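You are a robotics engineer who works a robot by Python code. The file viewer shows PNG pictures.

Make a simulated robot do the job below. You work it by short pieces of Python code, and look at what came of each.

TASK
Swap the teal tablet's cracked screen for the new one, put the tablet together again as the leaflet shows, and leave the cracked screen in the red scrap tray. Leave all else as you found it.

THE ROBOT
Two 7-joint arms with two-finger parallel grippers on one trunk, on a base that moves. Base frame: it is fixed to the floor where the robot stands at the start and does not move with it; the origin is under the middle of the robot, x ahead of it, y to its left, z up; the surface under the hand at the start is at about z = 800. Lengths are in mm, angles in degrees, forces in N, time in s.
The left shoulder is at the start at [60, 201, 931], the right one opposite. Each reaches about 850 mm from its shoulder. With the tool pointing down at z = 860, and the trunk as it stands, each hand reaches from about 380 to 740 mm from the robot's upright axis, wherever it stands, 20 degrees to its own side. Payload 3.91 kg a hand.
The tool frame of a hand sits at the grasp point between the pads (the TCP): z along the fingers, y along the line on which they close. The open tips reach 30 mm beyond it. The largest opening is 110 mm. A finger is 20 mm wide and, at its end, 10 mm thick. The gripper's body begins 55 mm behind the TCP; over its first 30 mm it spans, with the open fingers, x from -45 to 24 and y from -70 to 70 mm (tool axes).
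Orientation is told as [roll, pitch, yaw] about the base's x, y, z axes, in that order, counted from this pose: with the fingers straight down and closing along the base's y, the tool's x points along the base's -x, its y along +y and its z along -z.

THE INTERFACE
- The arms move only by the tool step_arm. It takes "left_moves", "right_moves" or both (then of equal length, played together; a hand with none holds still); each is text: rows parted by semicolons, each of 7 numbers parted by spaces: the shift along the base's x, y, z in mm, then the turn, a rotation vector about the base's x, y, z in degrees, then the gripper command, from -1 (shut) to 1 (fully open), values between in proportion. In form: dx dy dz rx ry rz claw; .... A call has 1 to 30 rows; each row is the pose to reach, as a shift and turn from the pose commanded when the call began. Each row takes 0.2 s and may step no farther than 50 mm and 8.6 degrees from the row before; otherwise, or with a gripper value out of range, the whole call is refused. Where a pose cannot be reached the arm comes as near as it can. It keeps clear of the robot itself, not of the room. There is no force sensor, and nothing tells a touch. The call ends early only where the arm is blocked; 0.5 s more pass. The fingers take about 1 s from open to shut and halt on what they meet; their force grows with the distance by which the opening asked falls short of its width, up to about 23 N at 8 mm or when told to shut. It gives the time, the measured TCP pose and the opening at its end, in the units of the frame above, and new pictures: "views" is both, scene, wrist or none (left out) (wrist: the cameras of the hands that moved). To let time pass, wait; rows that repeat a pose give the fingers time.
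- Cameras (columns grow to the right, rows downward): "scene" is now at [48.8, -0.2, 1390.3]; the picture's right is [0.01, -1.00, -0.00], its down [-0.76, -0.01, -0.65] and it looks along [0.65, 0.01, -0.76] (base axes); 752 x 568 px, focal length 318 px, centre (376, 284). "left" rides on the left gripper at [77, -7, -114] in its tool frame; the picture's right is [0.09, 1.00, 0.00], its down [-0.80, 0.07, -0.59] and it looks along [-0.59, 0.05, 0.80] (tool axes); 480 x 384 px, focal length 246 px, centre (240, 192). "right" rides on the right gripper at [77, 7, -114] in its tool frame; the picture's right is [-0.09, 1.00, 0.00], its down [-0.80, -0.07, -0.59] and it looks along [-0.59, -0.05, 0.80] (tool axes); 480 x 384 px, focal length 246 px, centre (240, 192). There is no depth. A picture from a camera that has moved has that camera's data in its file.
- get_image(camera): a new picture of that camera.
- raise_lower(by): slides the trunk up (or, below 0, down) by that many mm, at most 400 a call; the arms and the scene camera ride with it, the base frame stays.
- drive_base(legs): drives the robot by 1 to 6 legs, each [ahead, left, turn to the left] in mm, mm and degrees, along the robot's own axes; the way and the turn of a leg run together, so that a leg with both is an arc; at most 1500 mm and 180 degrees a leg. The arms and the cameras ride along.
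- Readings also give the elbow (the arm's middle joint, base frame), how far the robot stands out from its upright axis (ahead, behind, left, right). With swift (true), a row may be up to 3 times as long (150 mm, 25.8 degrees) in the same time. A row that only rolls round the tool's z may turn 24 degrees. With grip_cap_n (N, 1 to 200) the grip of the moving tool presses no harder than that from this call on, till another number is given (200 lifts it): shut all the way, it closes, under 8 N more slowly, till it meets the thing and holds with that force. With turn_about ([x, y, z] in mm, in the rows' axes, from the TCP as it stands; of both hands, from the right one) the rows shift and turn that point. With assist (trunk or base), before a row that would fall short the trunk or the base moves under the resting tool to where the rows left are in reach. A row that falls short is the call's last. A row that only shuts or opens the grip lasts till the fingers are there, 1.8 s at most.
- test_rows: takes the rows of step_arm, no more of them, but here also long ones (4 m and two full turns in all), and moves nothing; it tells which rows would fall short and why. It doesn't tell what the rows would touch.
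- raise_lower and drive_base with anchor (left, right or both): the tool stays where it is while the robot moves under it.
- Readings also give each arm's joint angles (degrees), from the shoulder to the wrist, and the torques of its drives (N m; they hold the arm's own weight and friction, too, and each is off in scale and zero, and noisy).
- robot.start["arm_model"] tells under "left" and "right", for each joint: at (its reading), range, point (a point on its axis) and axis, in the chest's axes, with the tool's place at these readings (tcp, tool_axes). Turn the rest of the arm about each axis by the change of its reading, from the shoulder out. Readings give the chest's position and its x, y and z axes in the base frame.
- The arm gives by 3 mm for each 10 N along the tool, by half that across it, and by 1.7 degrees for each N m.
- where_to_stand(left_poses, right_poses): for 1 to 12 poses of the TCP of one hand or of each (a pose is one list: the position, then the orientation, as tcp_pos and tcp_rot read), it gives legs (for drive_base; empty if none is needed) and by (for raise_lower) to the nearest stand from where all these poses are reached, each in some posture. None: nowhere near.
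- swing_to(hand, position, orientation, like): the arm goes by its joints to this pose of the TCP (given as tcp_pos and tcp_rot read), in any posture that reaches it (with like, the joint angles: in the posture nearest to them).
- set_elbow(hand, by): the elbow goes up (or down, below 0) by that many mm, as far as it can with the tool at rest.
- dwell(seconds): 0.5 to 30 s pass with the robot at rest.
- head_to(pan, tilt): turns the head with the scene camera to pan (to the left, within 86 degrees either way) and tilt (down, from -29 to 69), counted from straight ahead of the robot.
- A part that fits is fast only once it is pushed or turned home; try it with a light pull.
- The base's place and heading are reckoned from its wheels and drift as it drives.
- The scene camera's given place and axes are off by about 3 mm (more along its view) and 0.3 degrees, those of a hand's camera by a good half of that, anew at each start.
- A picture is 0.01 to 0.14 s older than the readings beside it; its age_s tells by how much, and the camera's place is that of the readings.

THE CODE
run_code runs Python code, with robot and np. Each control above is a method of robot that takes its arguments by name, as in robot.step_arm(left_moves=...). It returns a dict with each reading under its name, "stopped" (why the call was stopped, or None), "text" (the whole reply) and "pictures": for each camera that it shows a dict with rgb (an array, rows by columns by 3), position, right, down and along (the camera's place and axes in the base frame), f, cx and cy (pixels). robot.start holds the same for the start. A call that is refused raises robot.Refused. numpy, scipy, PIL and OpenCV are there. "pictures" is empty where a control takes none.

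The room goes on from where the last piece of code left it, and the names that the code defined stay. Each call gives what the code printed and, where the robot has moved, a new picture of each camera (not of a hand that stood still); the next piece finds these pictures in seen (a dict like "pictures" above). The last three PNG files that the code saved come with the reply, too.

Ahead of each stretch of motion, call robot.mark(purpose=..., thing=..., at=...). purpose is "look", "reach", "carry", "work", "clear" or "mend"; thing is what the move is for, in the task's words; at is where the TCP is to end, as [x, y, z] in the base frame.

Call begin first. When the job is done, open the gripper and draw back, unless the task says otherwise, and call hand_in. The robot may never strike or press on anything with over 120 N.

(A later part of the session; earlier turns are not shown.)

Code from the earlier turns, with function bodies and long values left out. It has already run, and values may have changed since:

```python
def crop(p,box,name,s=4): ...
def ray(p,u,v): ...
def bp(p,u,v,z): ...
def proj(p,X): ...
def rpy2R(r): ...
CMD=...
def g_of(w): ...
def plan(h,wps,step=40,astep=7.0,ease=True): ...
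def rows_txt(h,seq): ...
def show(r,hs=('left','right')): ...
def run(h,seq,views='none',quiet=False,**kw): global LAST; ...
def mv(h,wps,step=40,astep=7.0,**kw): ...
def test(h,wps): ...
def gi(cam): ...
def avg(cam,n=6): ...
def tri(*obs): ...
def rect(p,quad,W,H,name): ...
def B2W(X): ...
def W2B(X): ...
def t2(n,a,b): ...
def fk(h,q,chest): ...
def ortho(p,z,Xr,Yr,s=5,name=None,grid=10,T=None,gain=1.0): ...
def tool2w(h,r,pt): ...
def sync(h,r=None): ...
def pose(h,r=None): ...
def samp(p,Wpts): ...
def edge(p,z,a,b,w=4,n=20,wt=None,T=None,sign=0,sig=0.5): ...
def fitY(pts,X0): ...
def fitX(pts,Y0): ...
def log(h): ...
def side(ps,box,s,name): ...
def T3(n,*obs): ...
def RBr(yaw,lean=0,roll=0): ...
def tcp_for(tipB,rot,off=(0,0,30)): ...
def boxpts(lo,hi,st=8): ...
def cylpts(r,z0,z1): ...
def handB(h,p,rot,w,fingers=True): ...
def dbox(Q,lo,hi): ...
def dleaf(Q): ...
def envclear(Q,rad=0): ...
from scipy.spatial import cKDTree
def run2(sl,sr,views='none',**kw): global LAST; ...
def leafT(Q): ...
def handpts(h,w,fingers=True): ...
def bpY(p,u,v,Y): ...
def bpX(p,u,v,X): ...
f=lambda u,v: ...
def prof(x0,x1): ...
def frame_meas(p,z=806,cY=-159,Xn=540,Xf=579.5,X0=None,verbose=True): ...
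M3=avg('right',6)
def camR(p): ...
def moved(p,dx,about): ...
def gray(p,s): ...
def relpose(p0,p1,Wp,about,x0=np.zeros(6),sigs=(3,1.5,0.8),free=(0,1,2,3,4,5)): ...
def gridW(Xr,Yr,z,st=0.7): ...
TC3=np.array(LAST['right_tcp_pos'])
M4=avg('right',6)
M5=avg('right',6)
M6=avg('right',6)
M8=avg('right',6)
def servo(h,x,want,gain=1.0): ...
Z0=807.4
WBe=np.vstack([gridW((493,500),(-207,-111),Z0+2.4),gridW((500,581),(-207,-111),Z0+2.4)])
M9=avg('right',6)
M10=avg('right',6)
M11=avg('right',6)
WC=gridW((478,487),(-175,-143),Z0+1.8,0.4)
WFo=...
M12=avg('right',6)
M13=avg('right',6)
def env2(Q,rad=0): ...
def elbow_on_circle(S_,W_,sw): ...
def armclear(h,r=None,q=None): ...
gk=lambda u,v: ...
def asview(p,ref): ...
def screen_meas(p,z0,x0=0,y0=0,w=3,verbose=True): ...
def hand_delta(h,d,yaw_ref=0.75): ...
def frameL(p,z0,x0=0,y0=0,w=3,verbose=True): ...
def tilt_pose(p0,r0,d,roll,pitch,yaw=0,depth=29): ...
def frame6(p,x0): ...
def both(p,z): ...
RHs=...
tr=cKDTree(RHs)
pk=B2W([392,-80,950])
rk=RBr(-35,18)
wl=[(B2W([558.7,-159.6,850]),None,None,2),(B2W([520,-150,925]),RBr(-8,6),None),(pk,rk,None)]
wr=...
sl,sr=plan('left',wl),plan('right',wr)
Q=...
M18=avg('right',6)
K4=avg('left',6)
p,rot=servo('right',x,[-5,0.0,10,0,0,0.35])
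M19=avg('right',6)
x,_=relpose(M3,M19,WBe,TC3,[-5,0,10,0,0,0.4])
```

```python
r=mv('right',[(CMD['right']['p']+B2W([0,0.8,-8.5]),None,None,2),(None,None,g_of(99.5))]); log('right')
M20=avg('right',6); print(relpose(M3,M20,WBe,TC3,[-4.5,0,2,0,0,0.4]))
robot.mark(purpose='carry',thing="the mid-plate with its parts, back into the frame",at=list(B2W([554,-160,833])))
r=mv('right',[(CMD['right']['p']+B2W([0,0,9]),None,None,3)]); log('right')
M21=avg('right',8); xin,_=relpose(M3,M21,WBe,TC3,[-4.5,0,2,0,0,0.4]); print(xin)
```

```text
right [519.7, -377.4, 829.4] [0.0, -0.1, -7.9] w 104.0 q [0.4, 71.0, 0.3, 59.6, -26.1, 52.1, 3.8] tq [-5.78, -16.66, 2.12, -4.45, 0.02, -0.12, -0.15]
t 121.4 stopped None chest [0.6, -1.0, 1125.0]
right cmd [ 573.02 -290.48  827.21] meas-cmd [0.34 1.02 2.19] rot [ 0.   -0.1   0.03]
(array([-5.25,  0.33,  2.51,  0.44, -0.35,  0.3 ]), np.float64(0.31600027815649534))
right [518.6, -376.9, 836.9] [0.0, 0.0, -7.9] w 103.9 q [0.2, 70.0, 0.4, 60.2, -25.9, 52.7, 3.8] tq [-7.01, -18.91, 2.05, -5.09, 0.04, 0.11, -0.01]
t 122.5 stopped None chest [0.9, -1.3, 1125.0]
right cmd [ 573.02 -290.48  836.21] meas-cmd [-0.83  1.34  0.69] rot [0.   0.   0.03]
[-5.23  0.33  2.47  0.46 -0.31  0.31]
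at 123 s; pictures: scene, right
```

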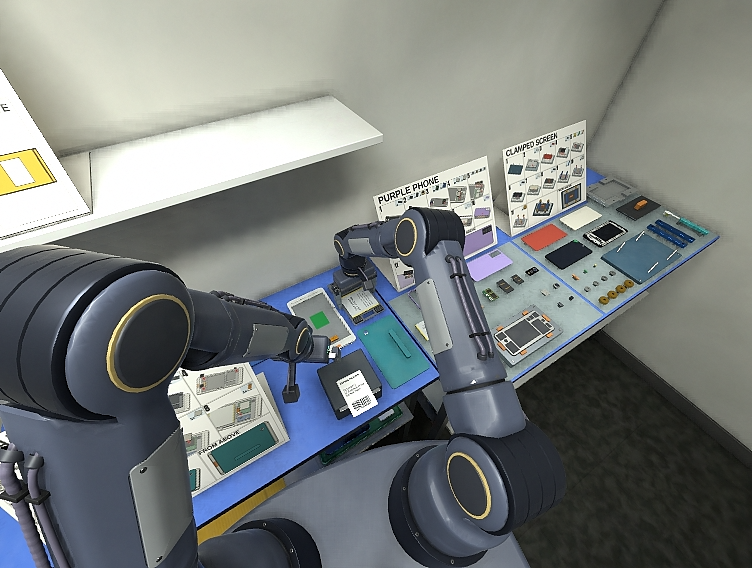

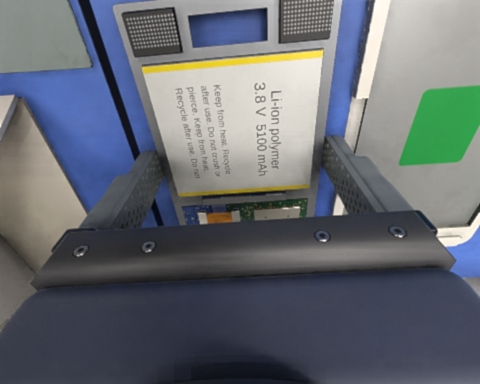

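```python
r=mv('right',[(B2W([571,-288,850]),None,None,1),(B2W([556,-172,854]),RBr(1.1,0),None),(B2W([554,-161.5,850]),None,None,1),(B2W([554,-161,842]),None,None,2)],step=22); log('right')
M22=avg('right',8); K5=avg('left',6)
print('in hand',relpose(M3,M22,WBe,TC3,xin)[0])
WFr=np.vstack([gridW((484,544),(-224,-217.5),Z0,0.4),gridW((490,544),(-101,-94),Z0,0.4),gridW((590,600),(-222,-217),Z0,0.4),gridW((592,600),(-101,-96),Z0,0.4)])
print('frame',relpose(M3,M22,WFr,TC3,[-5,0,13,0,0,0.3],sigs=(3,1.5,.8),free=(0,1,2,5)))
crop(M22,(90,0,390,230),'a.png',5); crop(K5,(120,60,340,230),'b.png',6)
```

```text
right [521.4, -246.7, 843.1] [0.0, 0.0, -7.9] w 103.9 q [-13.3, 70.6, -0.9, 67.9, -25.0, 48.8, 18.2] tq [-6.43, -18.4, 1.99, -4.61, -0.07, -0.11, -0.06]
t 124.8 stopped None chest [1.0, -0.9, 1125.0]
right cmd [ 554. -161.  842.] meas-cmd [0.14 0.84 1.1 ] rot [0.  0.  0.2]
in hand [-5.3   0.31  2.65  0.59 -0.25  0.38]
frame (array([-5.95,  1.81, 13.71,  0.  ,  0.  ,  0.38]), np.float64(0.2268755212159544))
at 125 s; pictures: scene, right, a.png, b.png
```

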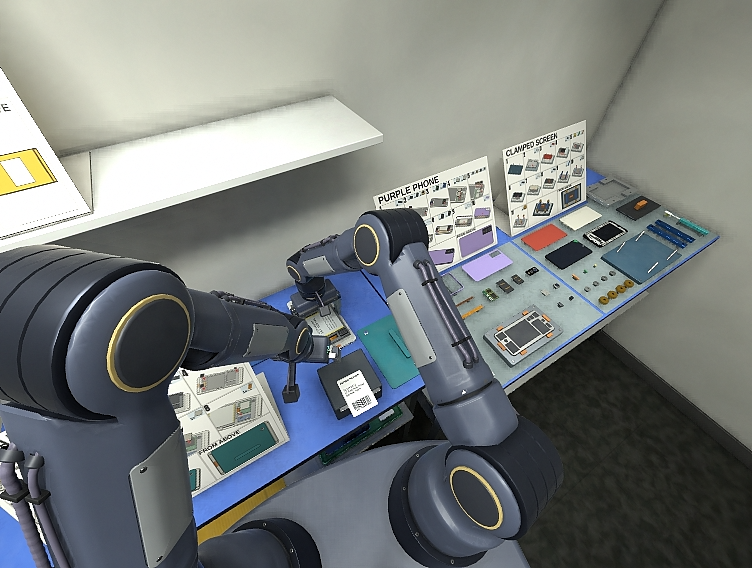

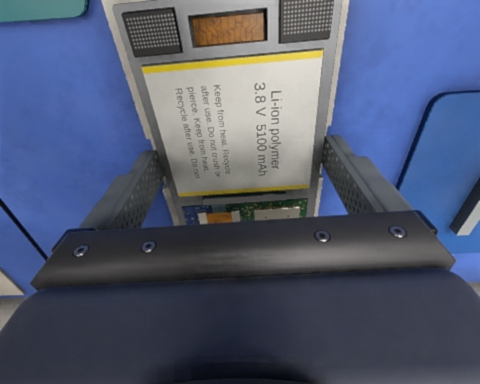

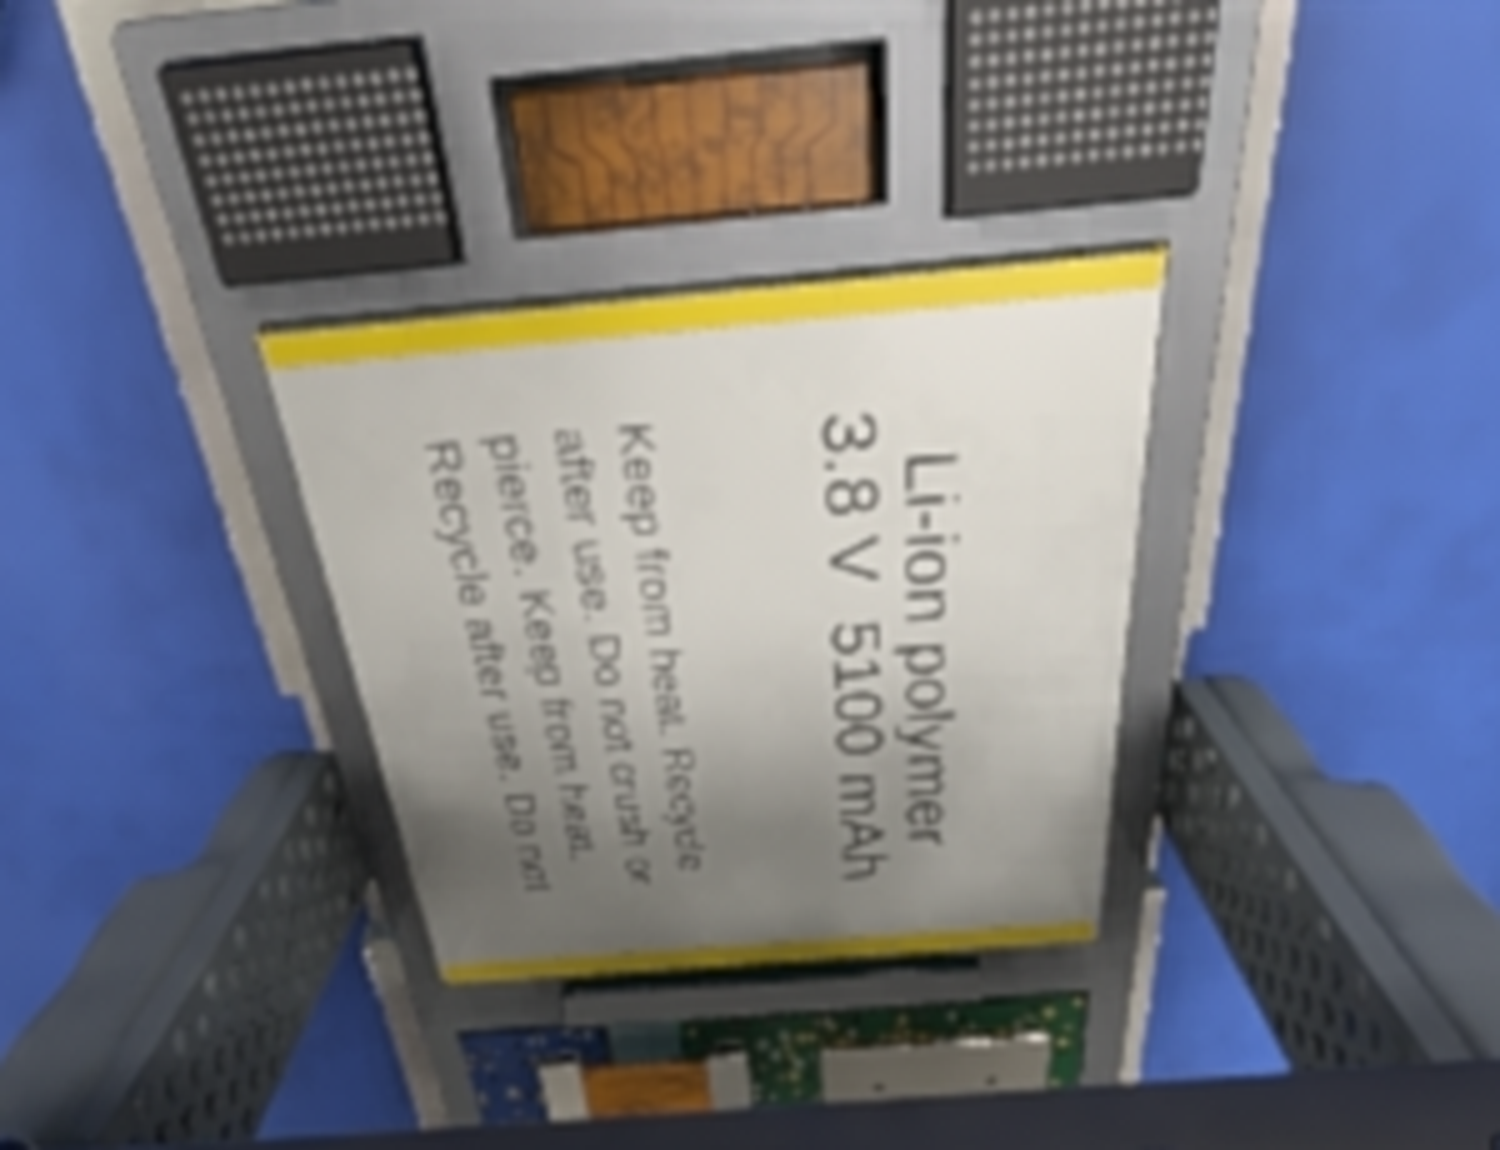

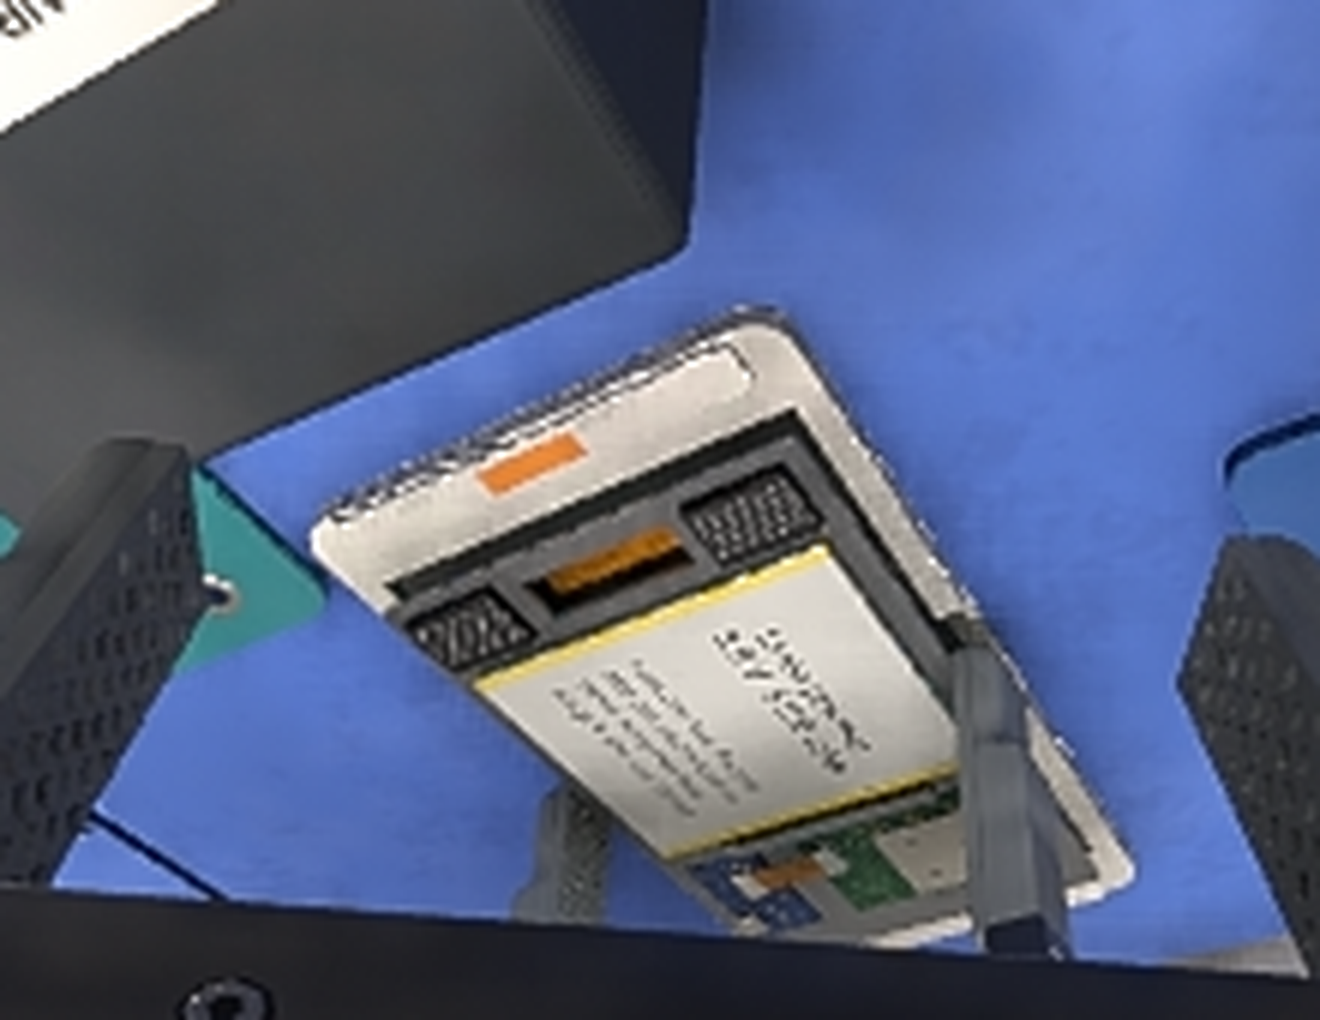

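```python
AB=TC3+[0,0,-25]
def plate_meas(p,z0,x0=-5.5,y0=1,roll=0.4,pitch=-0.25,verbose=True):
    xi,_=relpose(M3,p,WBe,AB,[-5.2,0.5,2.6,0.45,-0.28,0.35],sigs=(1.5,.8),free=(0,1,2,5))
    xf,e=relpose(M3,p,WFr,AB,[x0,y0,z0,roll,pitch,0.35],sigs=(2,1.2,.8),free=(0,1,2,5))
    q=asview(p,M3); zc=Z0+2.0-xf[2]
    im=np.asarray(p['rgb'],float); o=np.clip(im[...,0]-im[...,2],0,None); qo=dict(q); qo['rgb']=np.dstack([o,o,o])
    c=[edge(qo,zc,(481,-168),(481,-150),w=3.5,n=8)[:,0].mean(),edge(qo,zc,(493,-168),(493,-150),w=3.5,n=8)[:,0].mean(),edge(qo,zc,(484.5,-141.5),(490,-141.5),w=3,n=5)[:,1].mean(),edge(qo,zc,(484.5,-177.5),(490,-177.5),w=3,n=5)[:,1].mean()]
    if verbose: print('plate in hand',xi,'frame',xf,'e %.2f'%e,'\n plate vs frame',(xf-xi)[[0,1,2,5]],'plug edges',np.array(c),'centre',(c[0]+c[1])/2,(c[2]+c[3])/2)
    return xf-xi,np.array([(c[0]+c[1])/2,(c[2]+c[3])/2])
q=asview(M21,M3); zw=Z0-0.9-2.6
im=np.asarray(M21['rgb'],float); b=np.clip(im[...,2]-im[...,0],0,None); qb=dict(q); qb['rgb']=np.dstack([b,b,b])
for zz in (zw,zw-2):
    wv=[edge(qb,zz,(480.5,-168),(480.5,-150),w=3,n=8)[:,0].mean(),edge(qb,zz,(494,-168),(494,-150),w=3,n=8)[:,0].mean(),edge(qb,zz,(484.5,-141),(490,-141),w=3,n=5)[:,1].mean(),edge(qb,zz,(484.5,-178),(490,-178),w=3,n=5)[:,1].mean()]
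    print('window',zz,np.array(wv))
WIN=np.array([(wv[0]+wv[1])/2,(wv[2]+wv[3])/2]); print(WIN)
d22,c22=plate_meas(M22,13.7); print('plug - window',c22-WIN)
ortho(asview(M22,M3),Z0+2-13.7,(470,505),(-190,-130),22,'a.png',grid=5)
```

```text
window 803.9 [ 481.08  493.9  -140.96 -177.68]
window 801.9 [ 481.09  494.1  -140.78 -178.06]
[ 487.59 -159.42]
plate in hand [-5.18  0.57  2.64  0.45 -0.28  0.36] frame [-6.2   1.56 13.91  0.4  -0.25  0.37] e 0.23 
 plate vs frame [-1.02  0.99 11.27  0.02] plug edges [ 482.48  494.21 -141.58 -177.68] centre 488.34375 -159.63
plug - window [ 0.75 -0.21]
at 125 s; pictures: a.png
```

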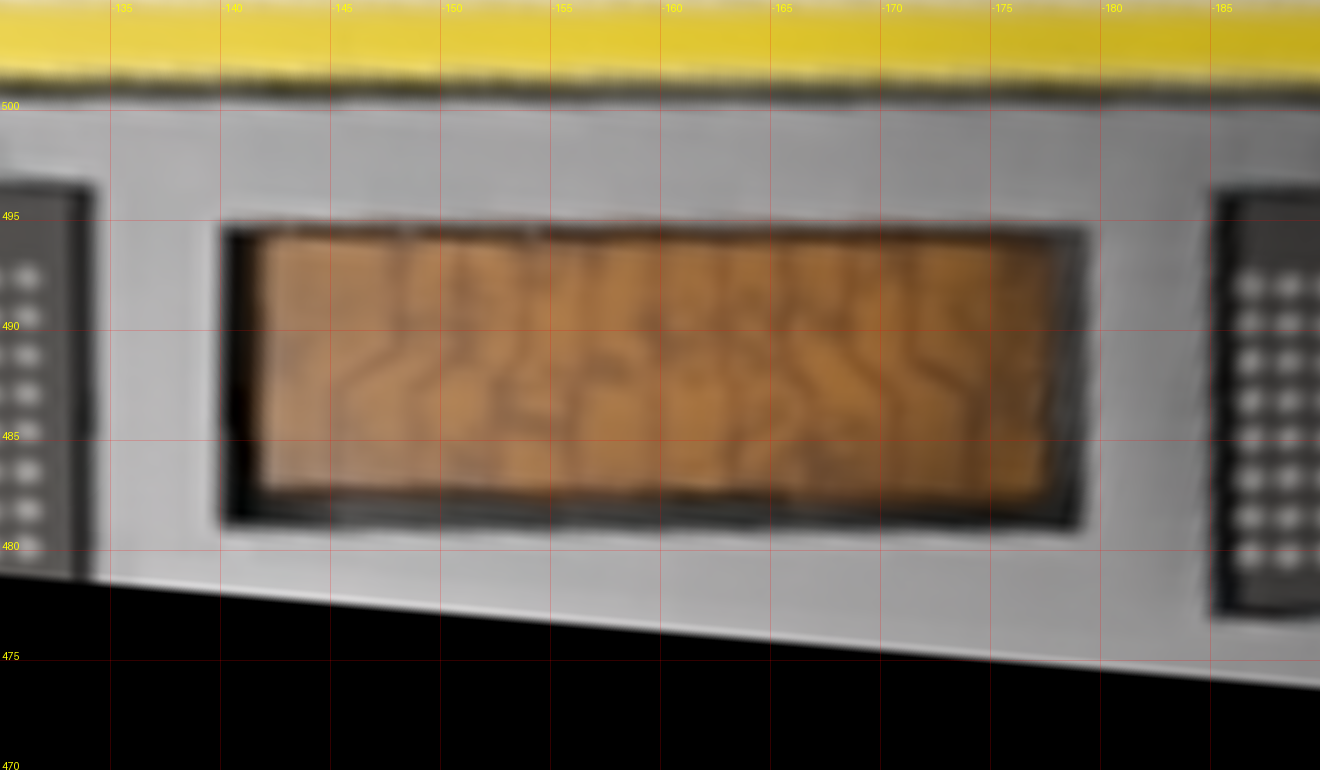

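```python
r=mv('right',[(CMD['right']['p']+B2W([0.9,-0.55,-4.9]),None,None,3)]); log('right')
M23=avg('right',8); d23,c23=plate_meas(M23,9); print('plug - window',c23-WIN)
ortho(asview(M23,M3),Z0+2-9,(470,505),(-190,-130),22,'a.png',grid=5)
```

```text
right [522.3, -248.0, 839.0] [0.1, -0.1, -7.9] w 103.9 q [-12.3, 71.4, 0.2, 67.4, -26.7, 48.7, 18.9] tq [-6.42, -18.14, 1.96, -4.39, -0.07, -0.12, -0.01]
t 125.8 stopped None chest [1.0, -0.9, 1125.4]
right cmd [ 554.9  -161.55  837.1 ] meas-cmd [0.33 0.25 1.9 ] rot [ 0.1 -0.1  0.2]
plate in hand [-5.25  0.58  2.72  0.45 -0.28  0.32] frame [-5.16 -0.06  7.14  0.4  -0.25  0.47] e 0.21 
 plate vs frame [ 0.09 -0.64  4.42  0.14] plug edges [ 481.86  493.56 -140.84 -176.56] centre 487.7125 -158.7
plug - window [0.12 0.72]
at 126 s; pictures: scene, right, a.png
```

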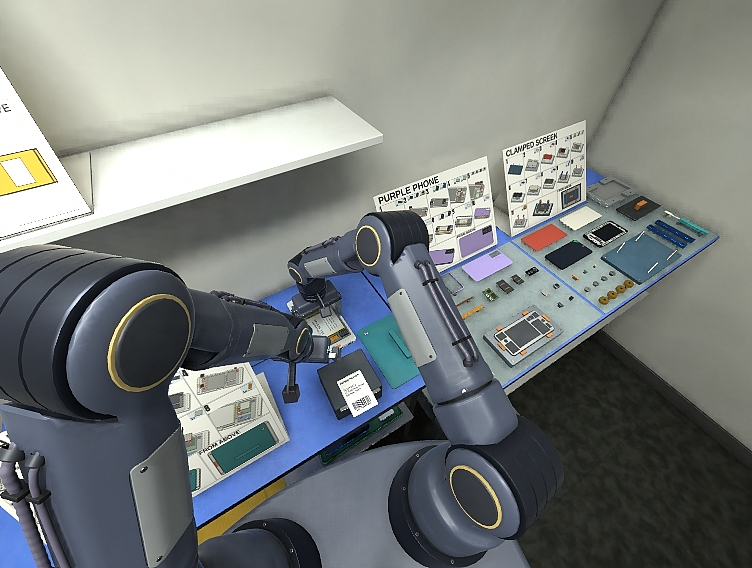

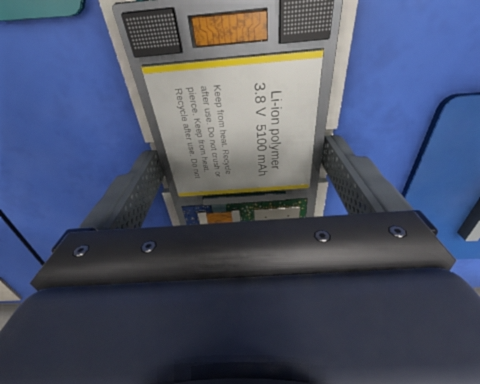

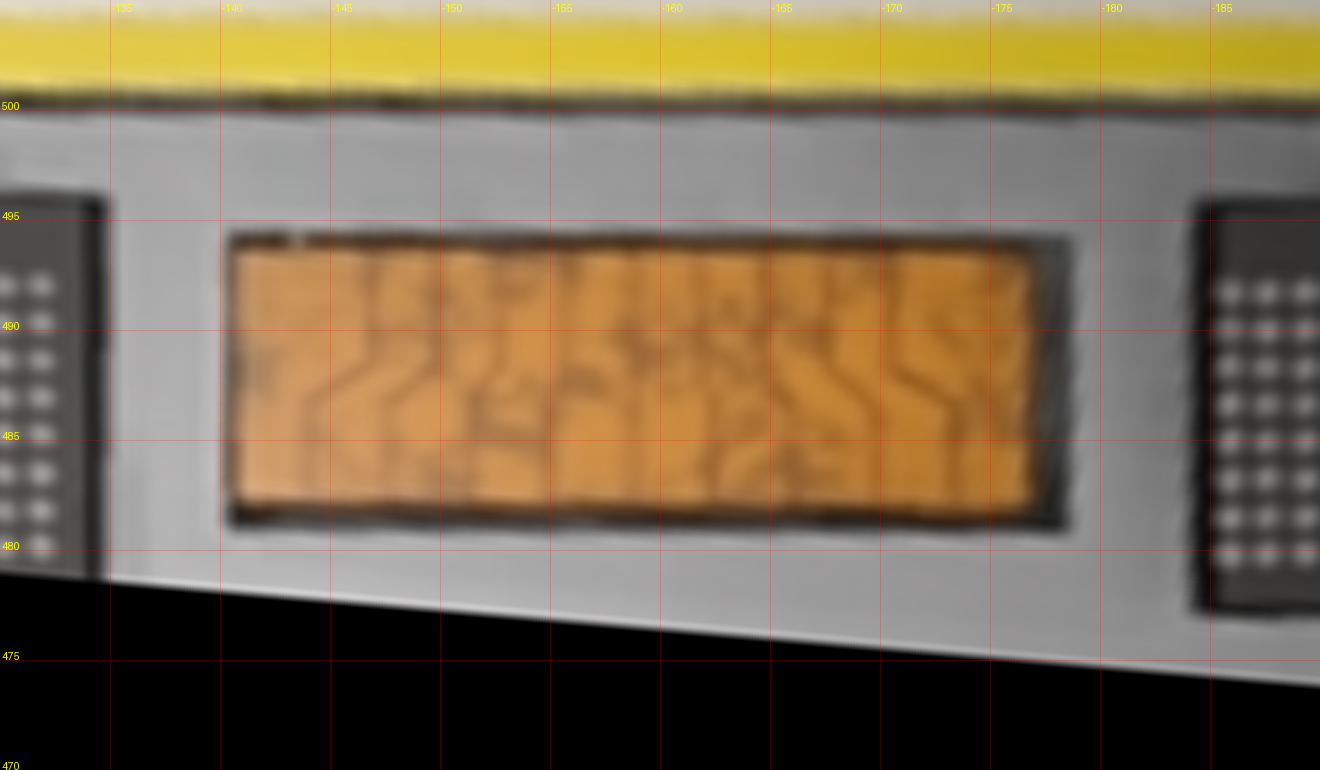

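```python
P0,RR0=CMD['right']['p'].copy(),CMD['right']['r']
w1=tilt_pose(P0,RR0,[0,0.4,-1.3],-1.2,0); w2=tilt_pose(P0,RR0,[0,1.4,-1.5],-1.2,0); w3=tilt_pose(P0,RR0,[0,1.3,-3.2],-0.1,0)
r=mv('right',[(*w1,None,1),(*w2,None,1),(*w3,None,2)]); log('right')
M24=avg('right',8); K6=avg('left',6); d24,c24=plate_meas(M24,4,-5.2,0.6)
print(relpose(M3,M24,WBe,AB,[-5.2,0.5,2.6,0.45,-0.28,0.35],sigs=(1.5,.8)))
crop(M24,(90,0,390,230),'a.png',5); crop(K6,(120,60,340,230),'b.png',6)
```

```text
right [521.6, -246.5, 834.3] [-0.2, 0.1, -7.8] w 103.9 q [-12.7, 72.1, 0.0, 66.9, -26.7, 48.7, 19.2] tq [-6.57, -17.63, 2.29, -4.82, 0.09, 0.06, -0.06]
t 126.9 stopped None chest [1.0, -0.9, 1125.4]
right cmd [ 554.9 -160.2  833.9] meas-cmd [-0.6   0.26  0.4 ] rot [-0.1  0.1  0.3]
plate in hand [-5.25  0.58  2.76  0.45 -0.28  0.32] frame [-4.65  0.67  4.09  0.4  -0.25  0.3 ] e 0.20 
 plate vs frame [ 0.6   0.09  1.33 -0.02] plug edges [ 481.27  493.26 -141.64 -177.68] centre 487.26874999999995 -159.66000000000003
(array([-5.24,  0.57,  2.77,  0.62, -0.38,  0.35]), np.float64(0.290911590201349))
at 127 s; pictures: scene, a.png, b.png
```

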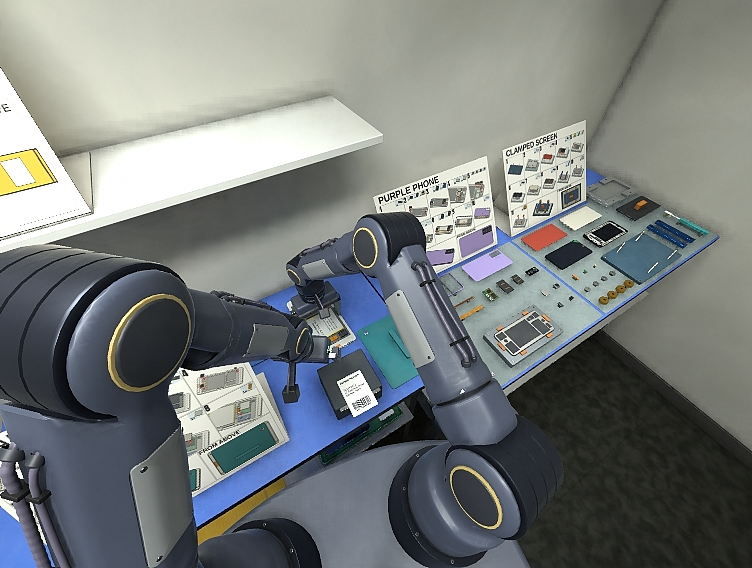

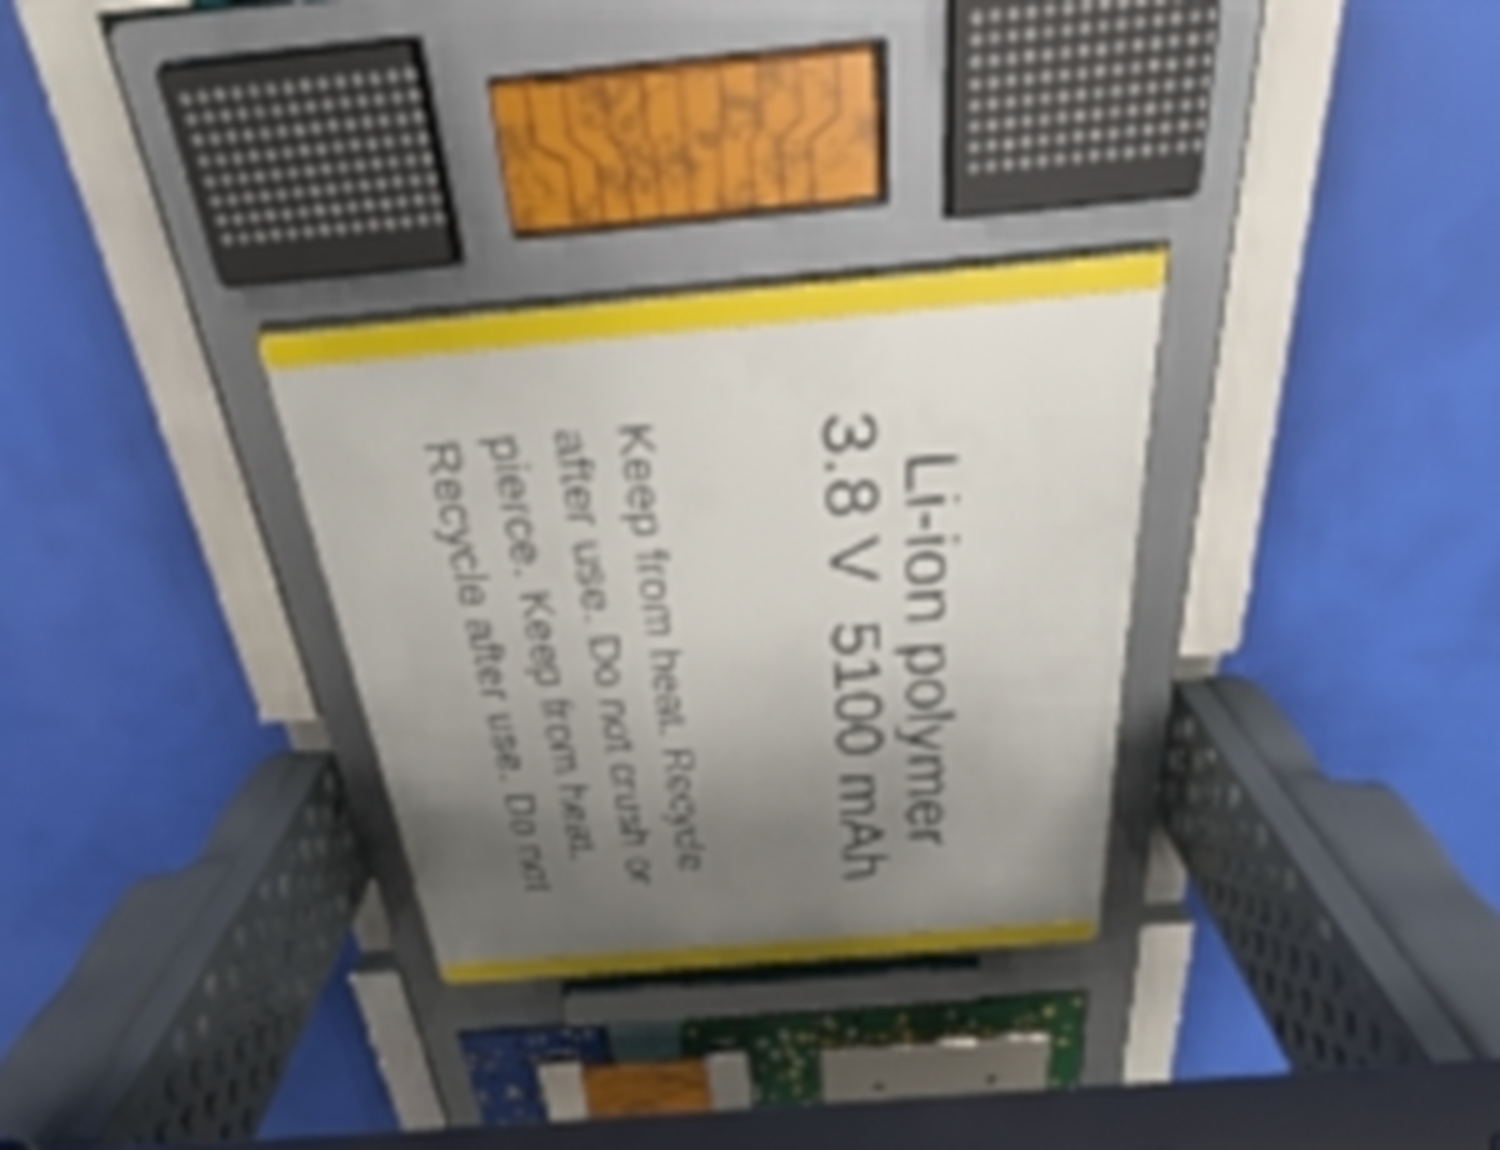

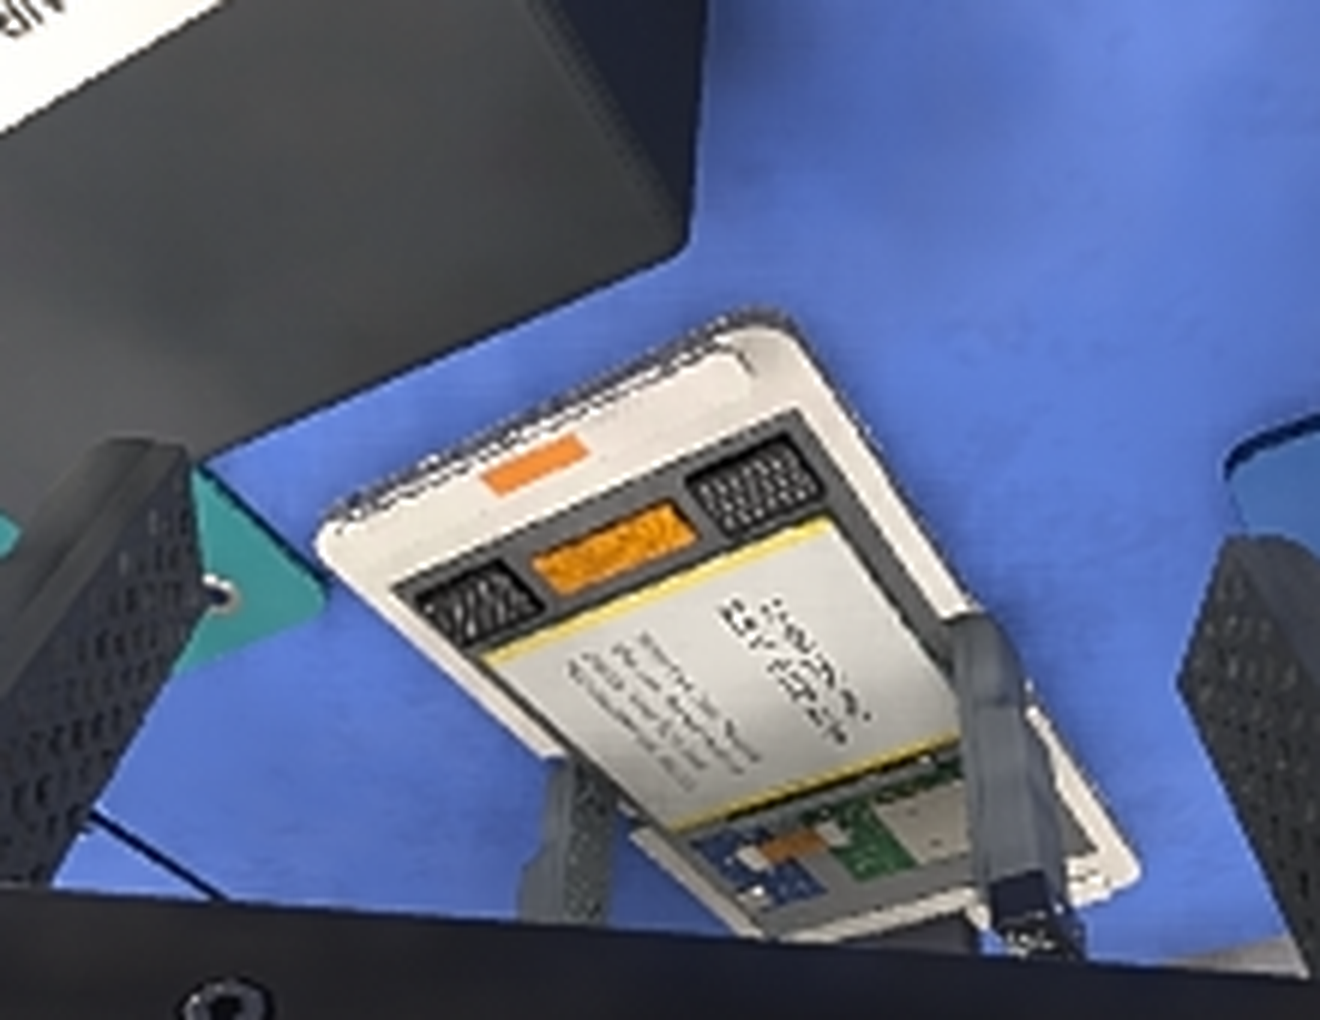

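```python
robot.mark(purpose='work',thing="the mid-plate, pressed home in the frame",at=list(CMD['right']['p']+[0,0,-1.4]))
pr=W2B(CMD['right']['p'])
r=mv('right',[(B2W(pr+[-0.2,0,-1.5]),None,g_of(95.5),1),(B2W(pr+[-0.2,0,-7.3]),None,None,3)]); log('right')
M25=avg('right',8); d25,c25=plate_meas(M25,2.6,-5,0.6)
print(relpose(M3,M25,WBe,AB,[-5.2,0.5,2.6,0.45,-0.28,0.35],sigs=(1.5,.8)))
```

```text
right [522.2, -246.2, 833.3] [0.0, 0.0, -7.9] w 104.3 q [-12.5, 72.3, 0.0, 66.9, -26.7, 48.5, 19.2] tq [-4.97, -11.95, 0.84, -1.64, -0.06, -0.33, 0.0]
t 127.8 stopped None chest [1.6, 0.0, 1125.2]
right cmd [ 554.7 -160.2  826.6] meas-cmd [0.15 0.66 6.7 ] rot [0.1 0.  0.2]
plate in hand [-5.17  0.58  2.67  0.45 -0.28  0.31] frame [-5.18  0.98  2.67  0.4  -0.25  0.23] e 0.20 
 plate vs frame [-0.01  0.39  0.   -0.08] plug edges [ 481.6   493.41 -141.94 -177.78] centre 487.50625 -159.86
(array([-5.19,  0.59,  2.68,  0.5 , -0.11,  0.31]), np.float64(0.2969839945987878))
at 128 s; pictures: scene
```

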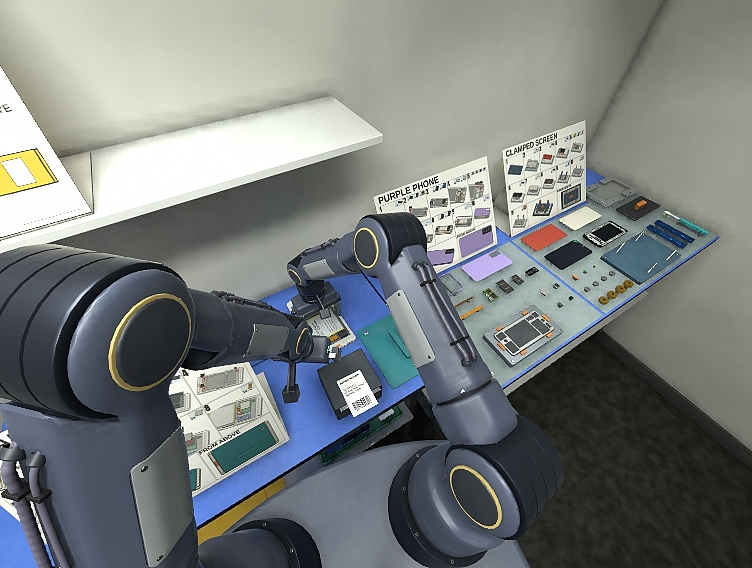

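```python
r=mv('right',[(B2W(pr+[-0.2,0,1.6]),None,None,3)]); log('right')
M26=avg('right',8); d26,c26=plate_meas(M26,3.5,-5,0.8)
```

```text
right [521.1, -245.3, 836.1] [-0.1, 0.2, -7.8] w 104.3 q [-12.8, 71.8, 0.0, 67.3, -26.6, 48.8, 19.3] tq [-7.11, -18.48, 1.87, -4.26, -0.08, -0.11, -0.02]
t 128.9 stopped None chest [3.1, -1.5, 1125.2]
right cmd [ 554.7 -160.2  835.5] meas-cmd [-1.08  1.37  0.6 ] rot [-0.   0.2  0.3]
plate in hand [-5.15  0.57  2.63  0.45 -0.28  0.31] frame [-5.27  0.73  5.56  0.4  -0.25  0.26] e 0.20 
 plate vs frame [-0.12  0.16  2.93 -0.06] plug edges [ 481.6   493.48 -141.76 -177.72] centre 487.5375 -159.74
at 129 s; pictures: scene, right
```

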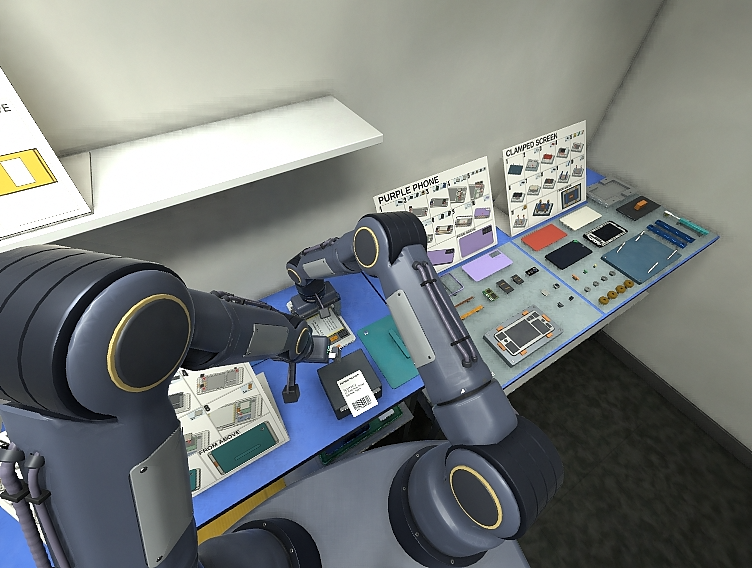

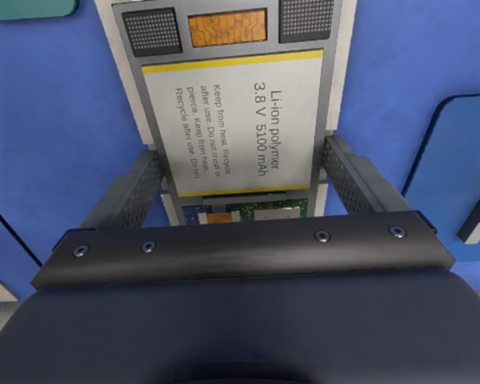

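```python
WBG=np.vstack([gridW((512,600),(-52,-30),803,0.6),gridW((515,535),(-30,10),803,0.6)])
WCv=gridW((470,490),(-262,-225),803,0.5)
for n,p,z in (('M4',M4,1.7),('M5',M5,2.5),('M6',M6,3.2),('M8',M8,10.4),('M9',M9,0.9),('M10',M10,1.5),('M11',M11,6),('M12',M12,1.5),('M13',M13,2.2)):
    xb,eb=relpose(M3,p,WBe,AB,[0,0,min(z,10.4) if n!='M11' else 1.5,0,0,0 if n not in('M8',) else -1.4],sigs=(2,1.2,.8))
    pit=xb[4]; rol=xb[3]
    xf,ef=relpose(M3,p,WFo,AB,[xb[0],xb[1],z,rol,pit,xb[5]],sigs=(2,1.2,.8),free=(0,1,2,5))
    xc,ec=relpose(M3,p,WC,AB,xb,sigs=(1,.6),free=(0,1))
    xfc,_=relpose(M3,p,np.vstack([gridW((482,500),(-224,-217),Z0,0.4),gridW((487,500),(-101,-94),Z0,0.4)]),AB,xf,sigs=(1,.6),free=(1,))
    xg,eg=relpose(M3,p,WBG,AB,[0,0,xf[2],rol,pit,0],sigs=(4,2,1),free=(0,1,5))
    ynear=lambda x:x[1]-np.radians(x[5])*77
    print(n,'batt',xb[[0,1,2,5]],'frame',xf[[0,1,2,5]],'bench',xg[[0,1,5]],'| near-end Y: plate %.2f plug %.2f frame %.2f'%(ynear(xb),ynear(xc),ynear(xfc)))
```

```text
M4 batt [ 0.03  1.22  1.69 -0.05] frame [ 0.02  1.2   1.65 -0.07] bench [0.4  1.34 0.06] | near-end Y: plate 1.29 plug 1.28 frame 1.30
M5 batt [-0.27  0.66  2.53 -0.09] frame [-0.24  0.69  2.5  -0.03] bench [0.07 0.68 0.04] | near-end Y: plate 0.77 plug 0.77 frame 0.76
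M6 batt [-0.29  0.59  3.16 -0.1 ] frame [-0.24  0.68  3.12 -0.16] bench [0.05 0.56 0.09] | near-end Y: plate 0.72 plug 0.93 frame 0.89
M8 batt [-0.41  0.06 10.43 -1.45] frame [-0.58 -0.46 10.22 -1.48] bench [1.47 1.93 0.05] | near-end Y: plate 2.01 plug 1.49 frame 1.56
M9 batt [-0.15 -0.52  0.85 -0.01] frame [-0.6  -1.05  0.83 -0.05] bench [1.06 0.95 1.28] | near-end Y: plate -0.50 plug -1.00 frame -0.98
M10 batt [-0.91  0.59  1.51  0.4 ] frame [-1.22  0.32  1.53  0.4 ] bench [-0.29  1.15  1.25] | near-end Y: plate 0.05 plug -0.00 frame -0.22
M11 batt [-0.9   0.53  1.49  0.41] frame [-0.72  1.07  6.02  0.44] bench [0.87 2.24 1.49] | near-end Y: plate -0.02 plug -0.03 frame 0.52
M12 batt [-1.26 -0.25  1.56  0.34] frame [-1.13  0.29  1.61  0.33] bench [-0.24  1.5   1.2 ] | near-end Y: plate -0.70 plug -0.74 frame -0.13
M13 batt [-1.11  0.36  2.25  0.34] frame [-0.99  0.56  2.37  0.22] bench [0.19 1.8  1.31] | near-end Y: plate -0.11 plug 0.33 frame 0.26
at 129 s; pictures: none, as the robot has not moved
```

```python
import inspect
A_=avg('right',6); B_l=avg('left',6)
crop(A_,(0,0,480,384),'a.png',2); crop(B_l,(0,0,480,384),'b.png',2)
Sx=avg('scene',4); crop(Sx,(0,0,752,568),'c.png',1.6)
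```

```text
at 129 s; pictures: a.png, b.png, c.png
```

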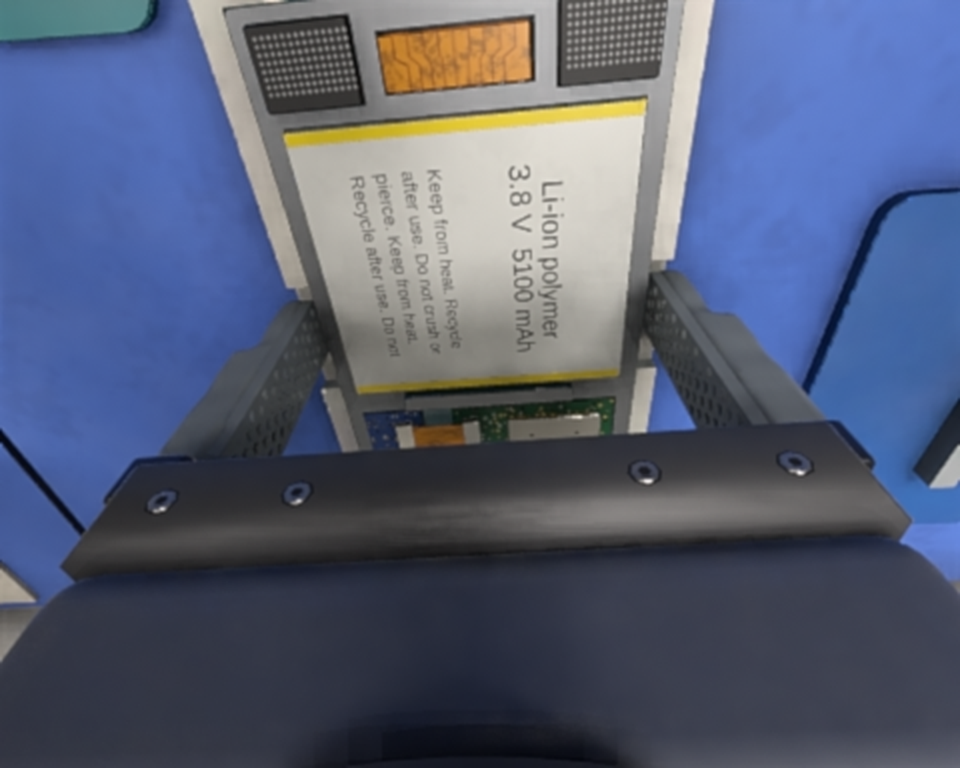

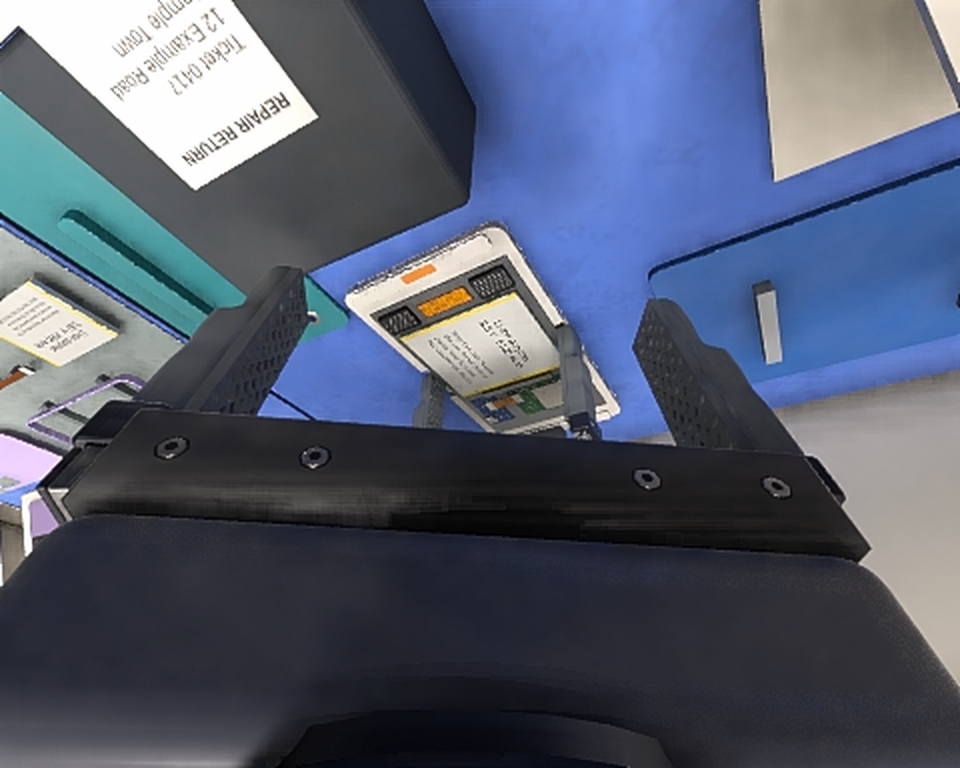

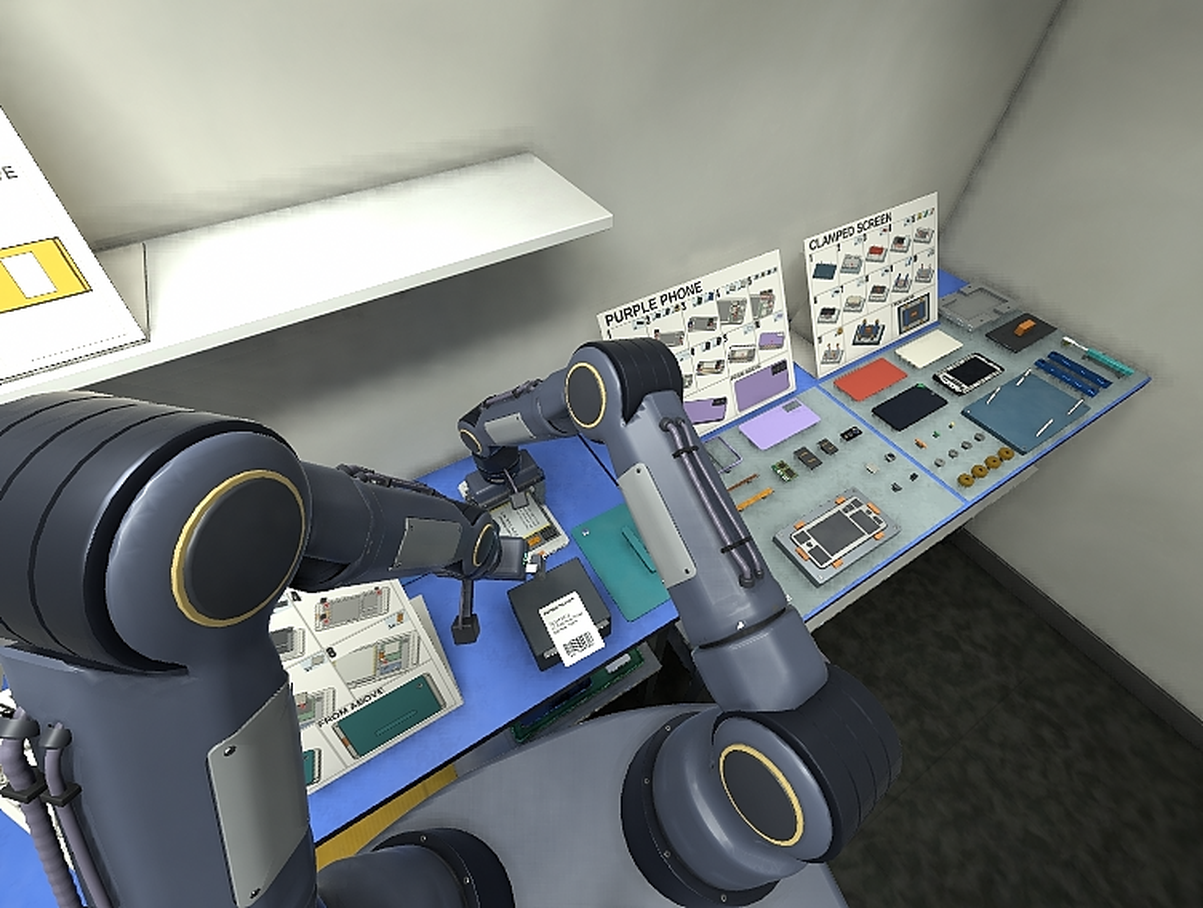

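```python
d_,c_=plate_meas(A_,5.4,-5.2,0.6)
tgt=B2W([554.7,-160.2,831.6])
robot.mark(purpose='carry',thing='mid-plate',at=[float(x) for x in tgt])
r=mv('right',[(tgt,None,None,3)]); log('right')
M27=avg('right',8)
d27,c27=plate_meas(M27,2.6,-5,0.6)
side([M25,M27],(60,0,420,260),2,'a.png')
```

```text
plate in hand [-5.15  0.57  2.63  0.45 -0.28  0.31] frame [-5.27  0.73  5.56  0.4  -0.25  0.25] e 0.20 
 plate vs frame [-0.11  0.16  2.93 -0.06] plug edges [ 481.6   493.48 -141.76 -177.72] centre 487.5375 -159.74
right [522.6, -246.9, 832.7] [-0.1, 0.1, -7.8] w 104.3 q [-12.7, 72.1, -0.1, 67.1, -26.6, 48.5, 19.2] tq [-5.84, -18.25, 1.97, -4.35, -0.08, -0.03, -0.05]
t 129.7 stopped None chest [3.0, -1.5, 1125.3]
right cmd [ 554.7 -160.2  831.6] meas-cmd [0.65 0.03 1.1 ] rot [-0.   0.1  0.3]
plate in hand [-5.16  0.57  2.64  0.45 -0.28  0.31] frame [-4.81  0.35  3.65  0.4  -0.25  0.22] e 0.18 
 plate vs frame [ 0.35 -0.22  1.   -0.09] plug edges [ 481.09  493.   -141.48 -177.42] centre 487.04375 -159.45
at 130 s; pictures: scene, a.png
```

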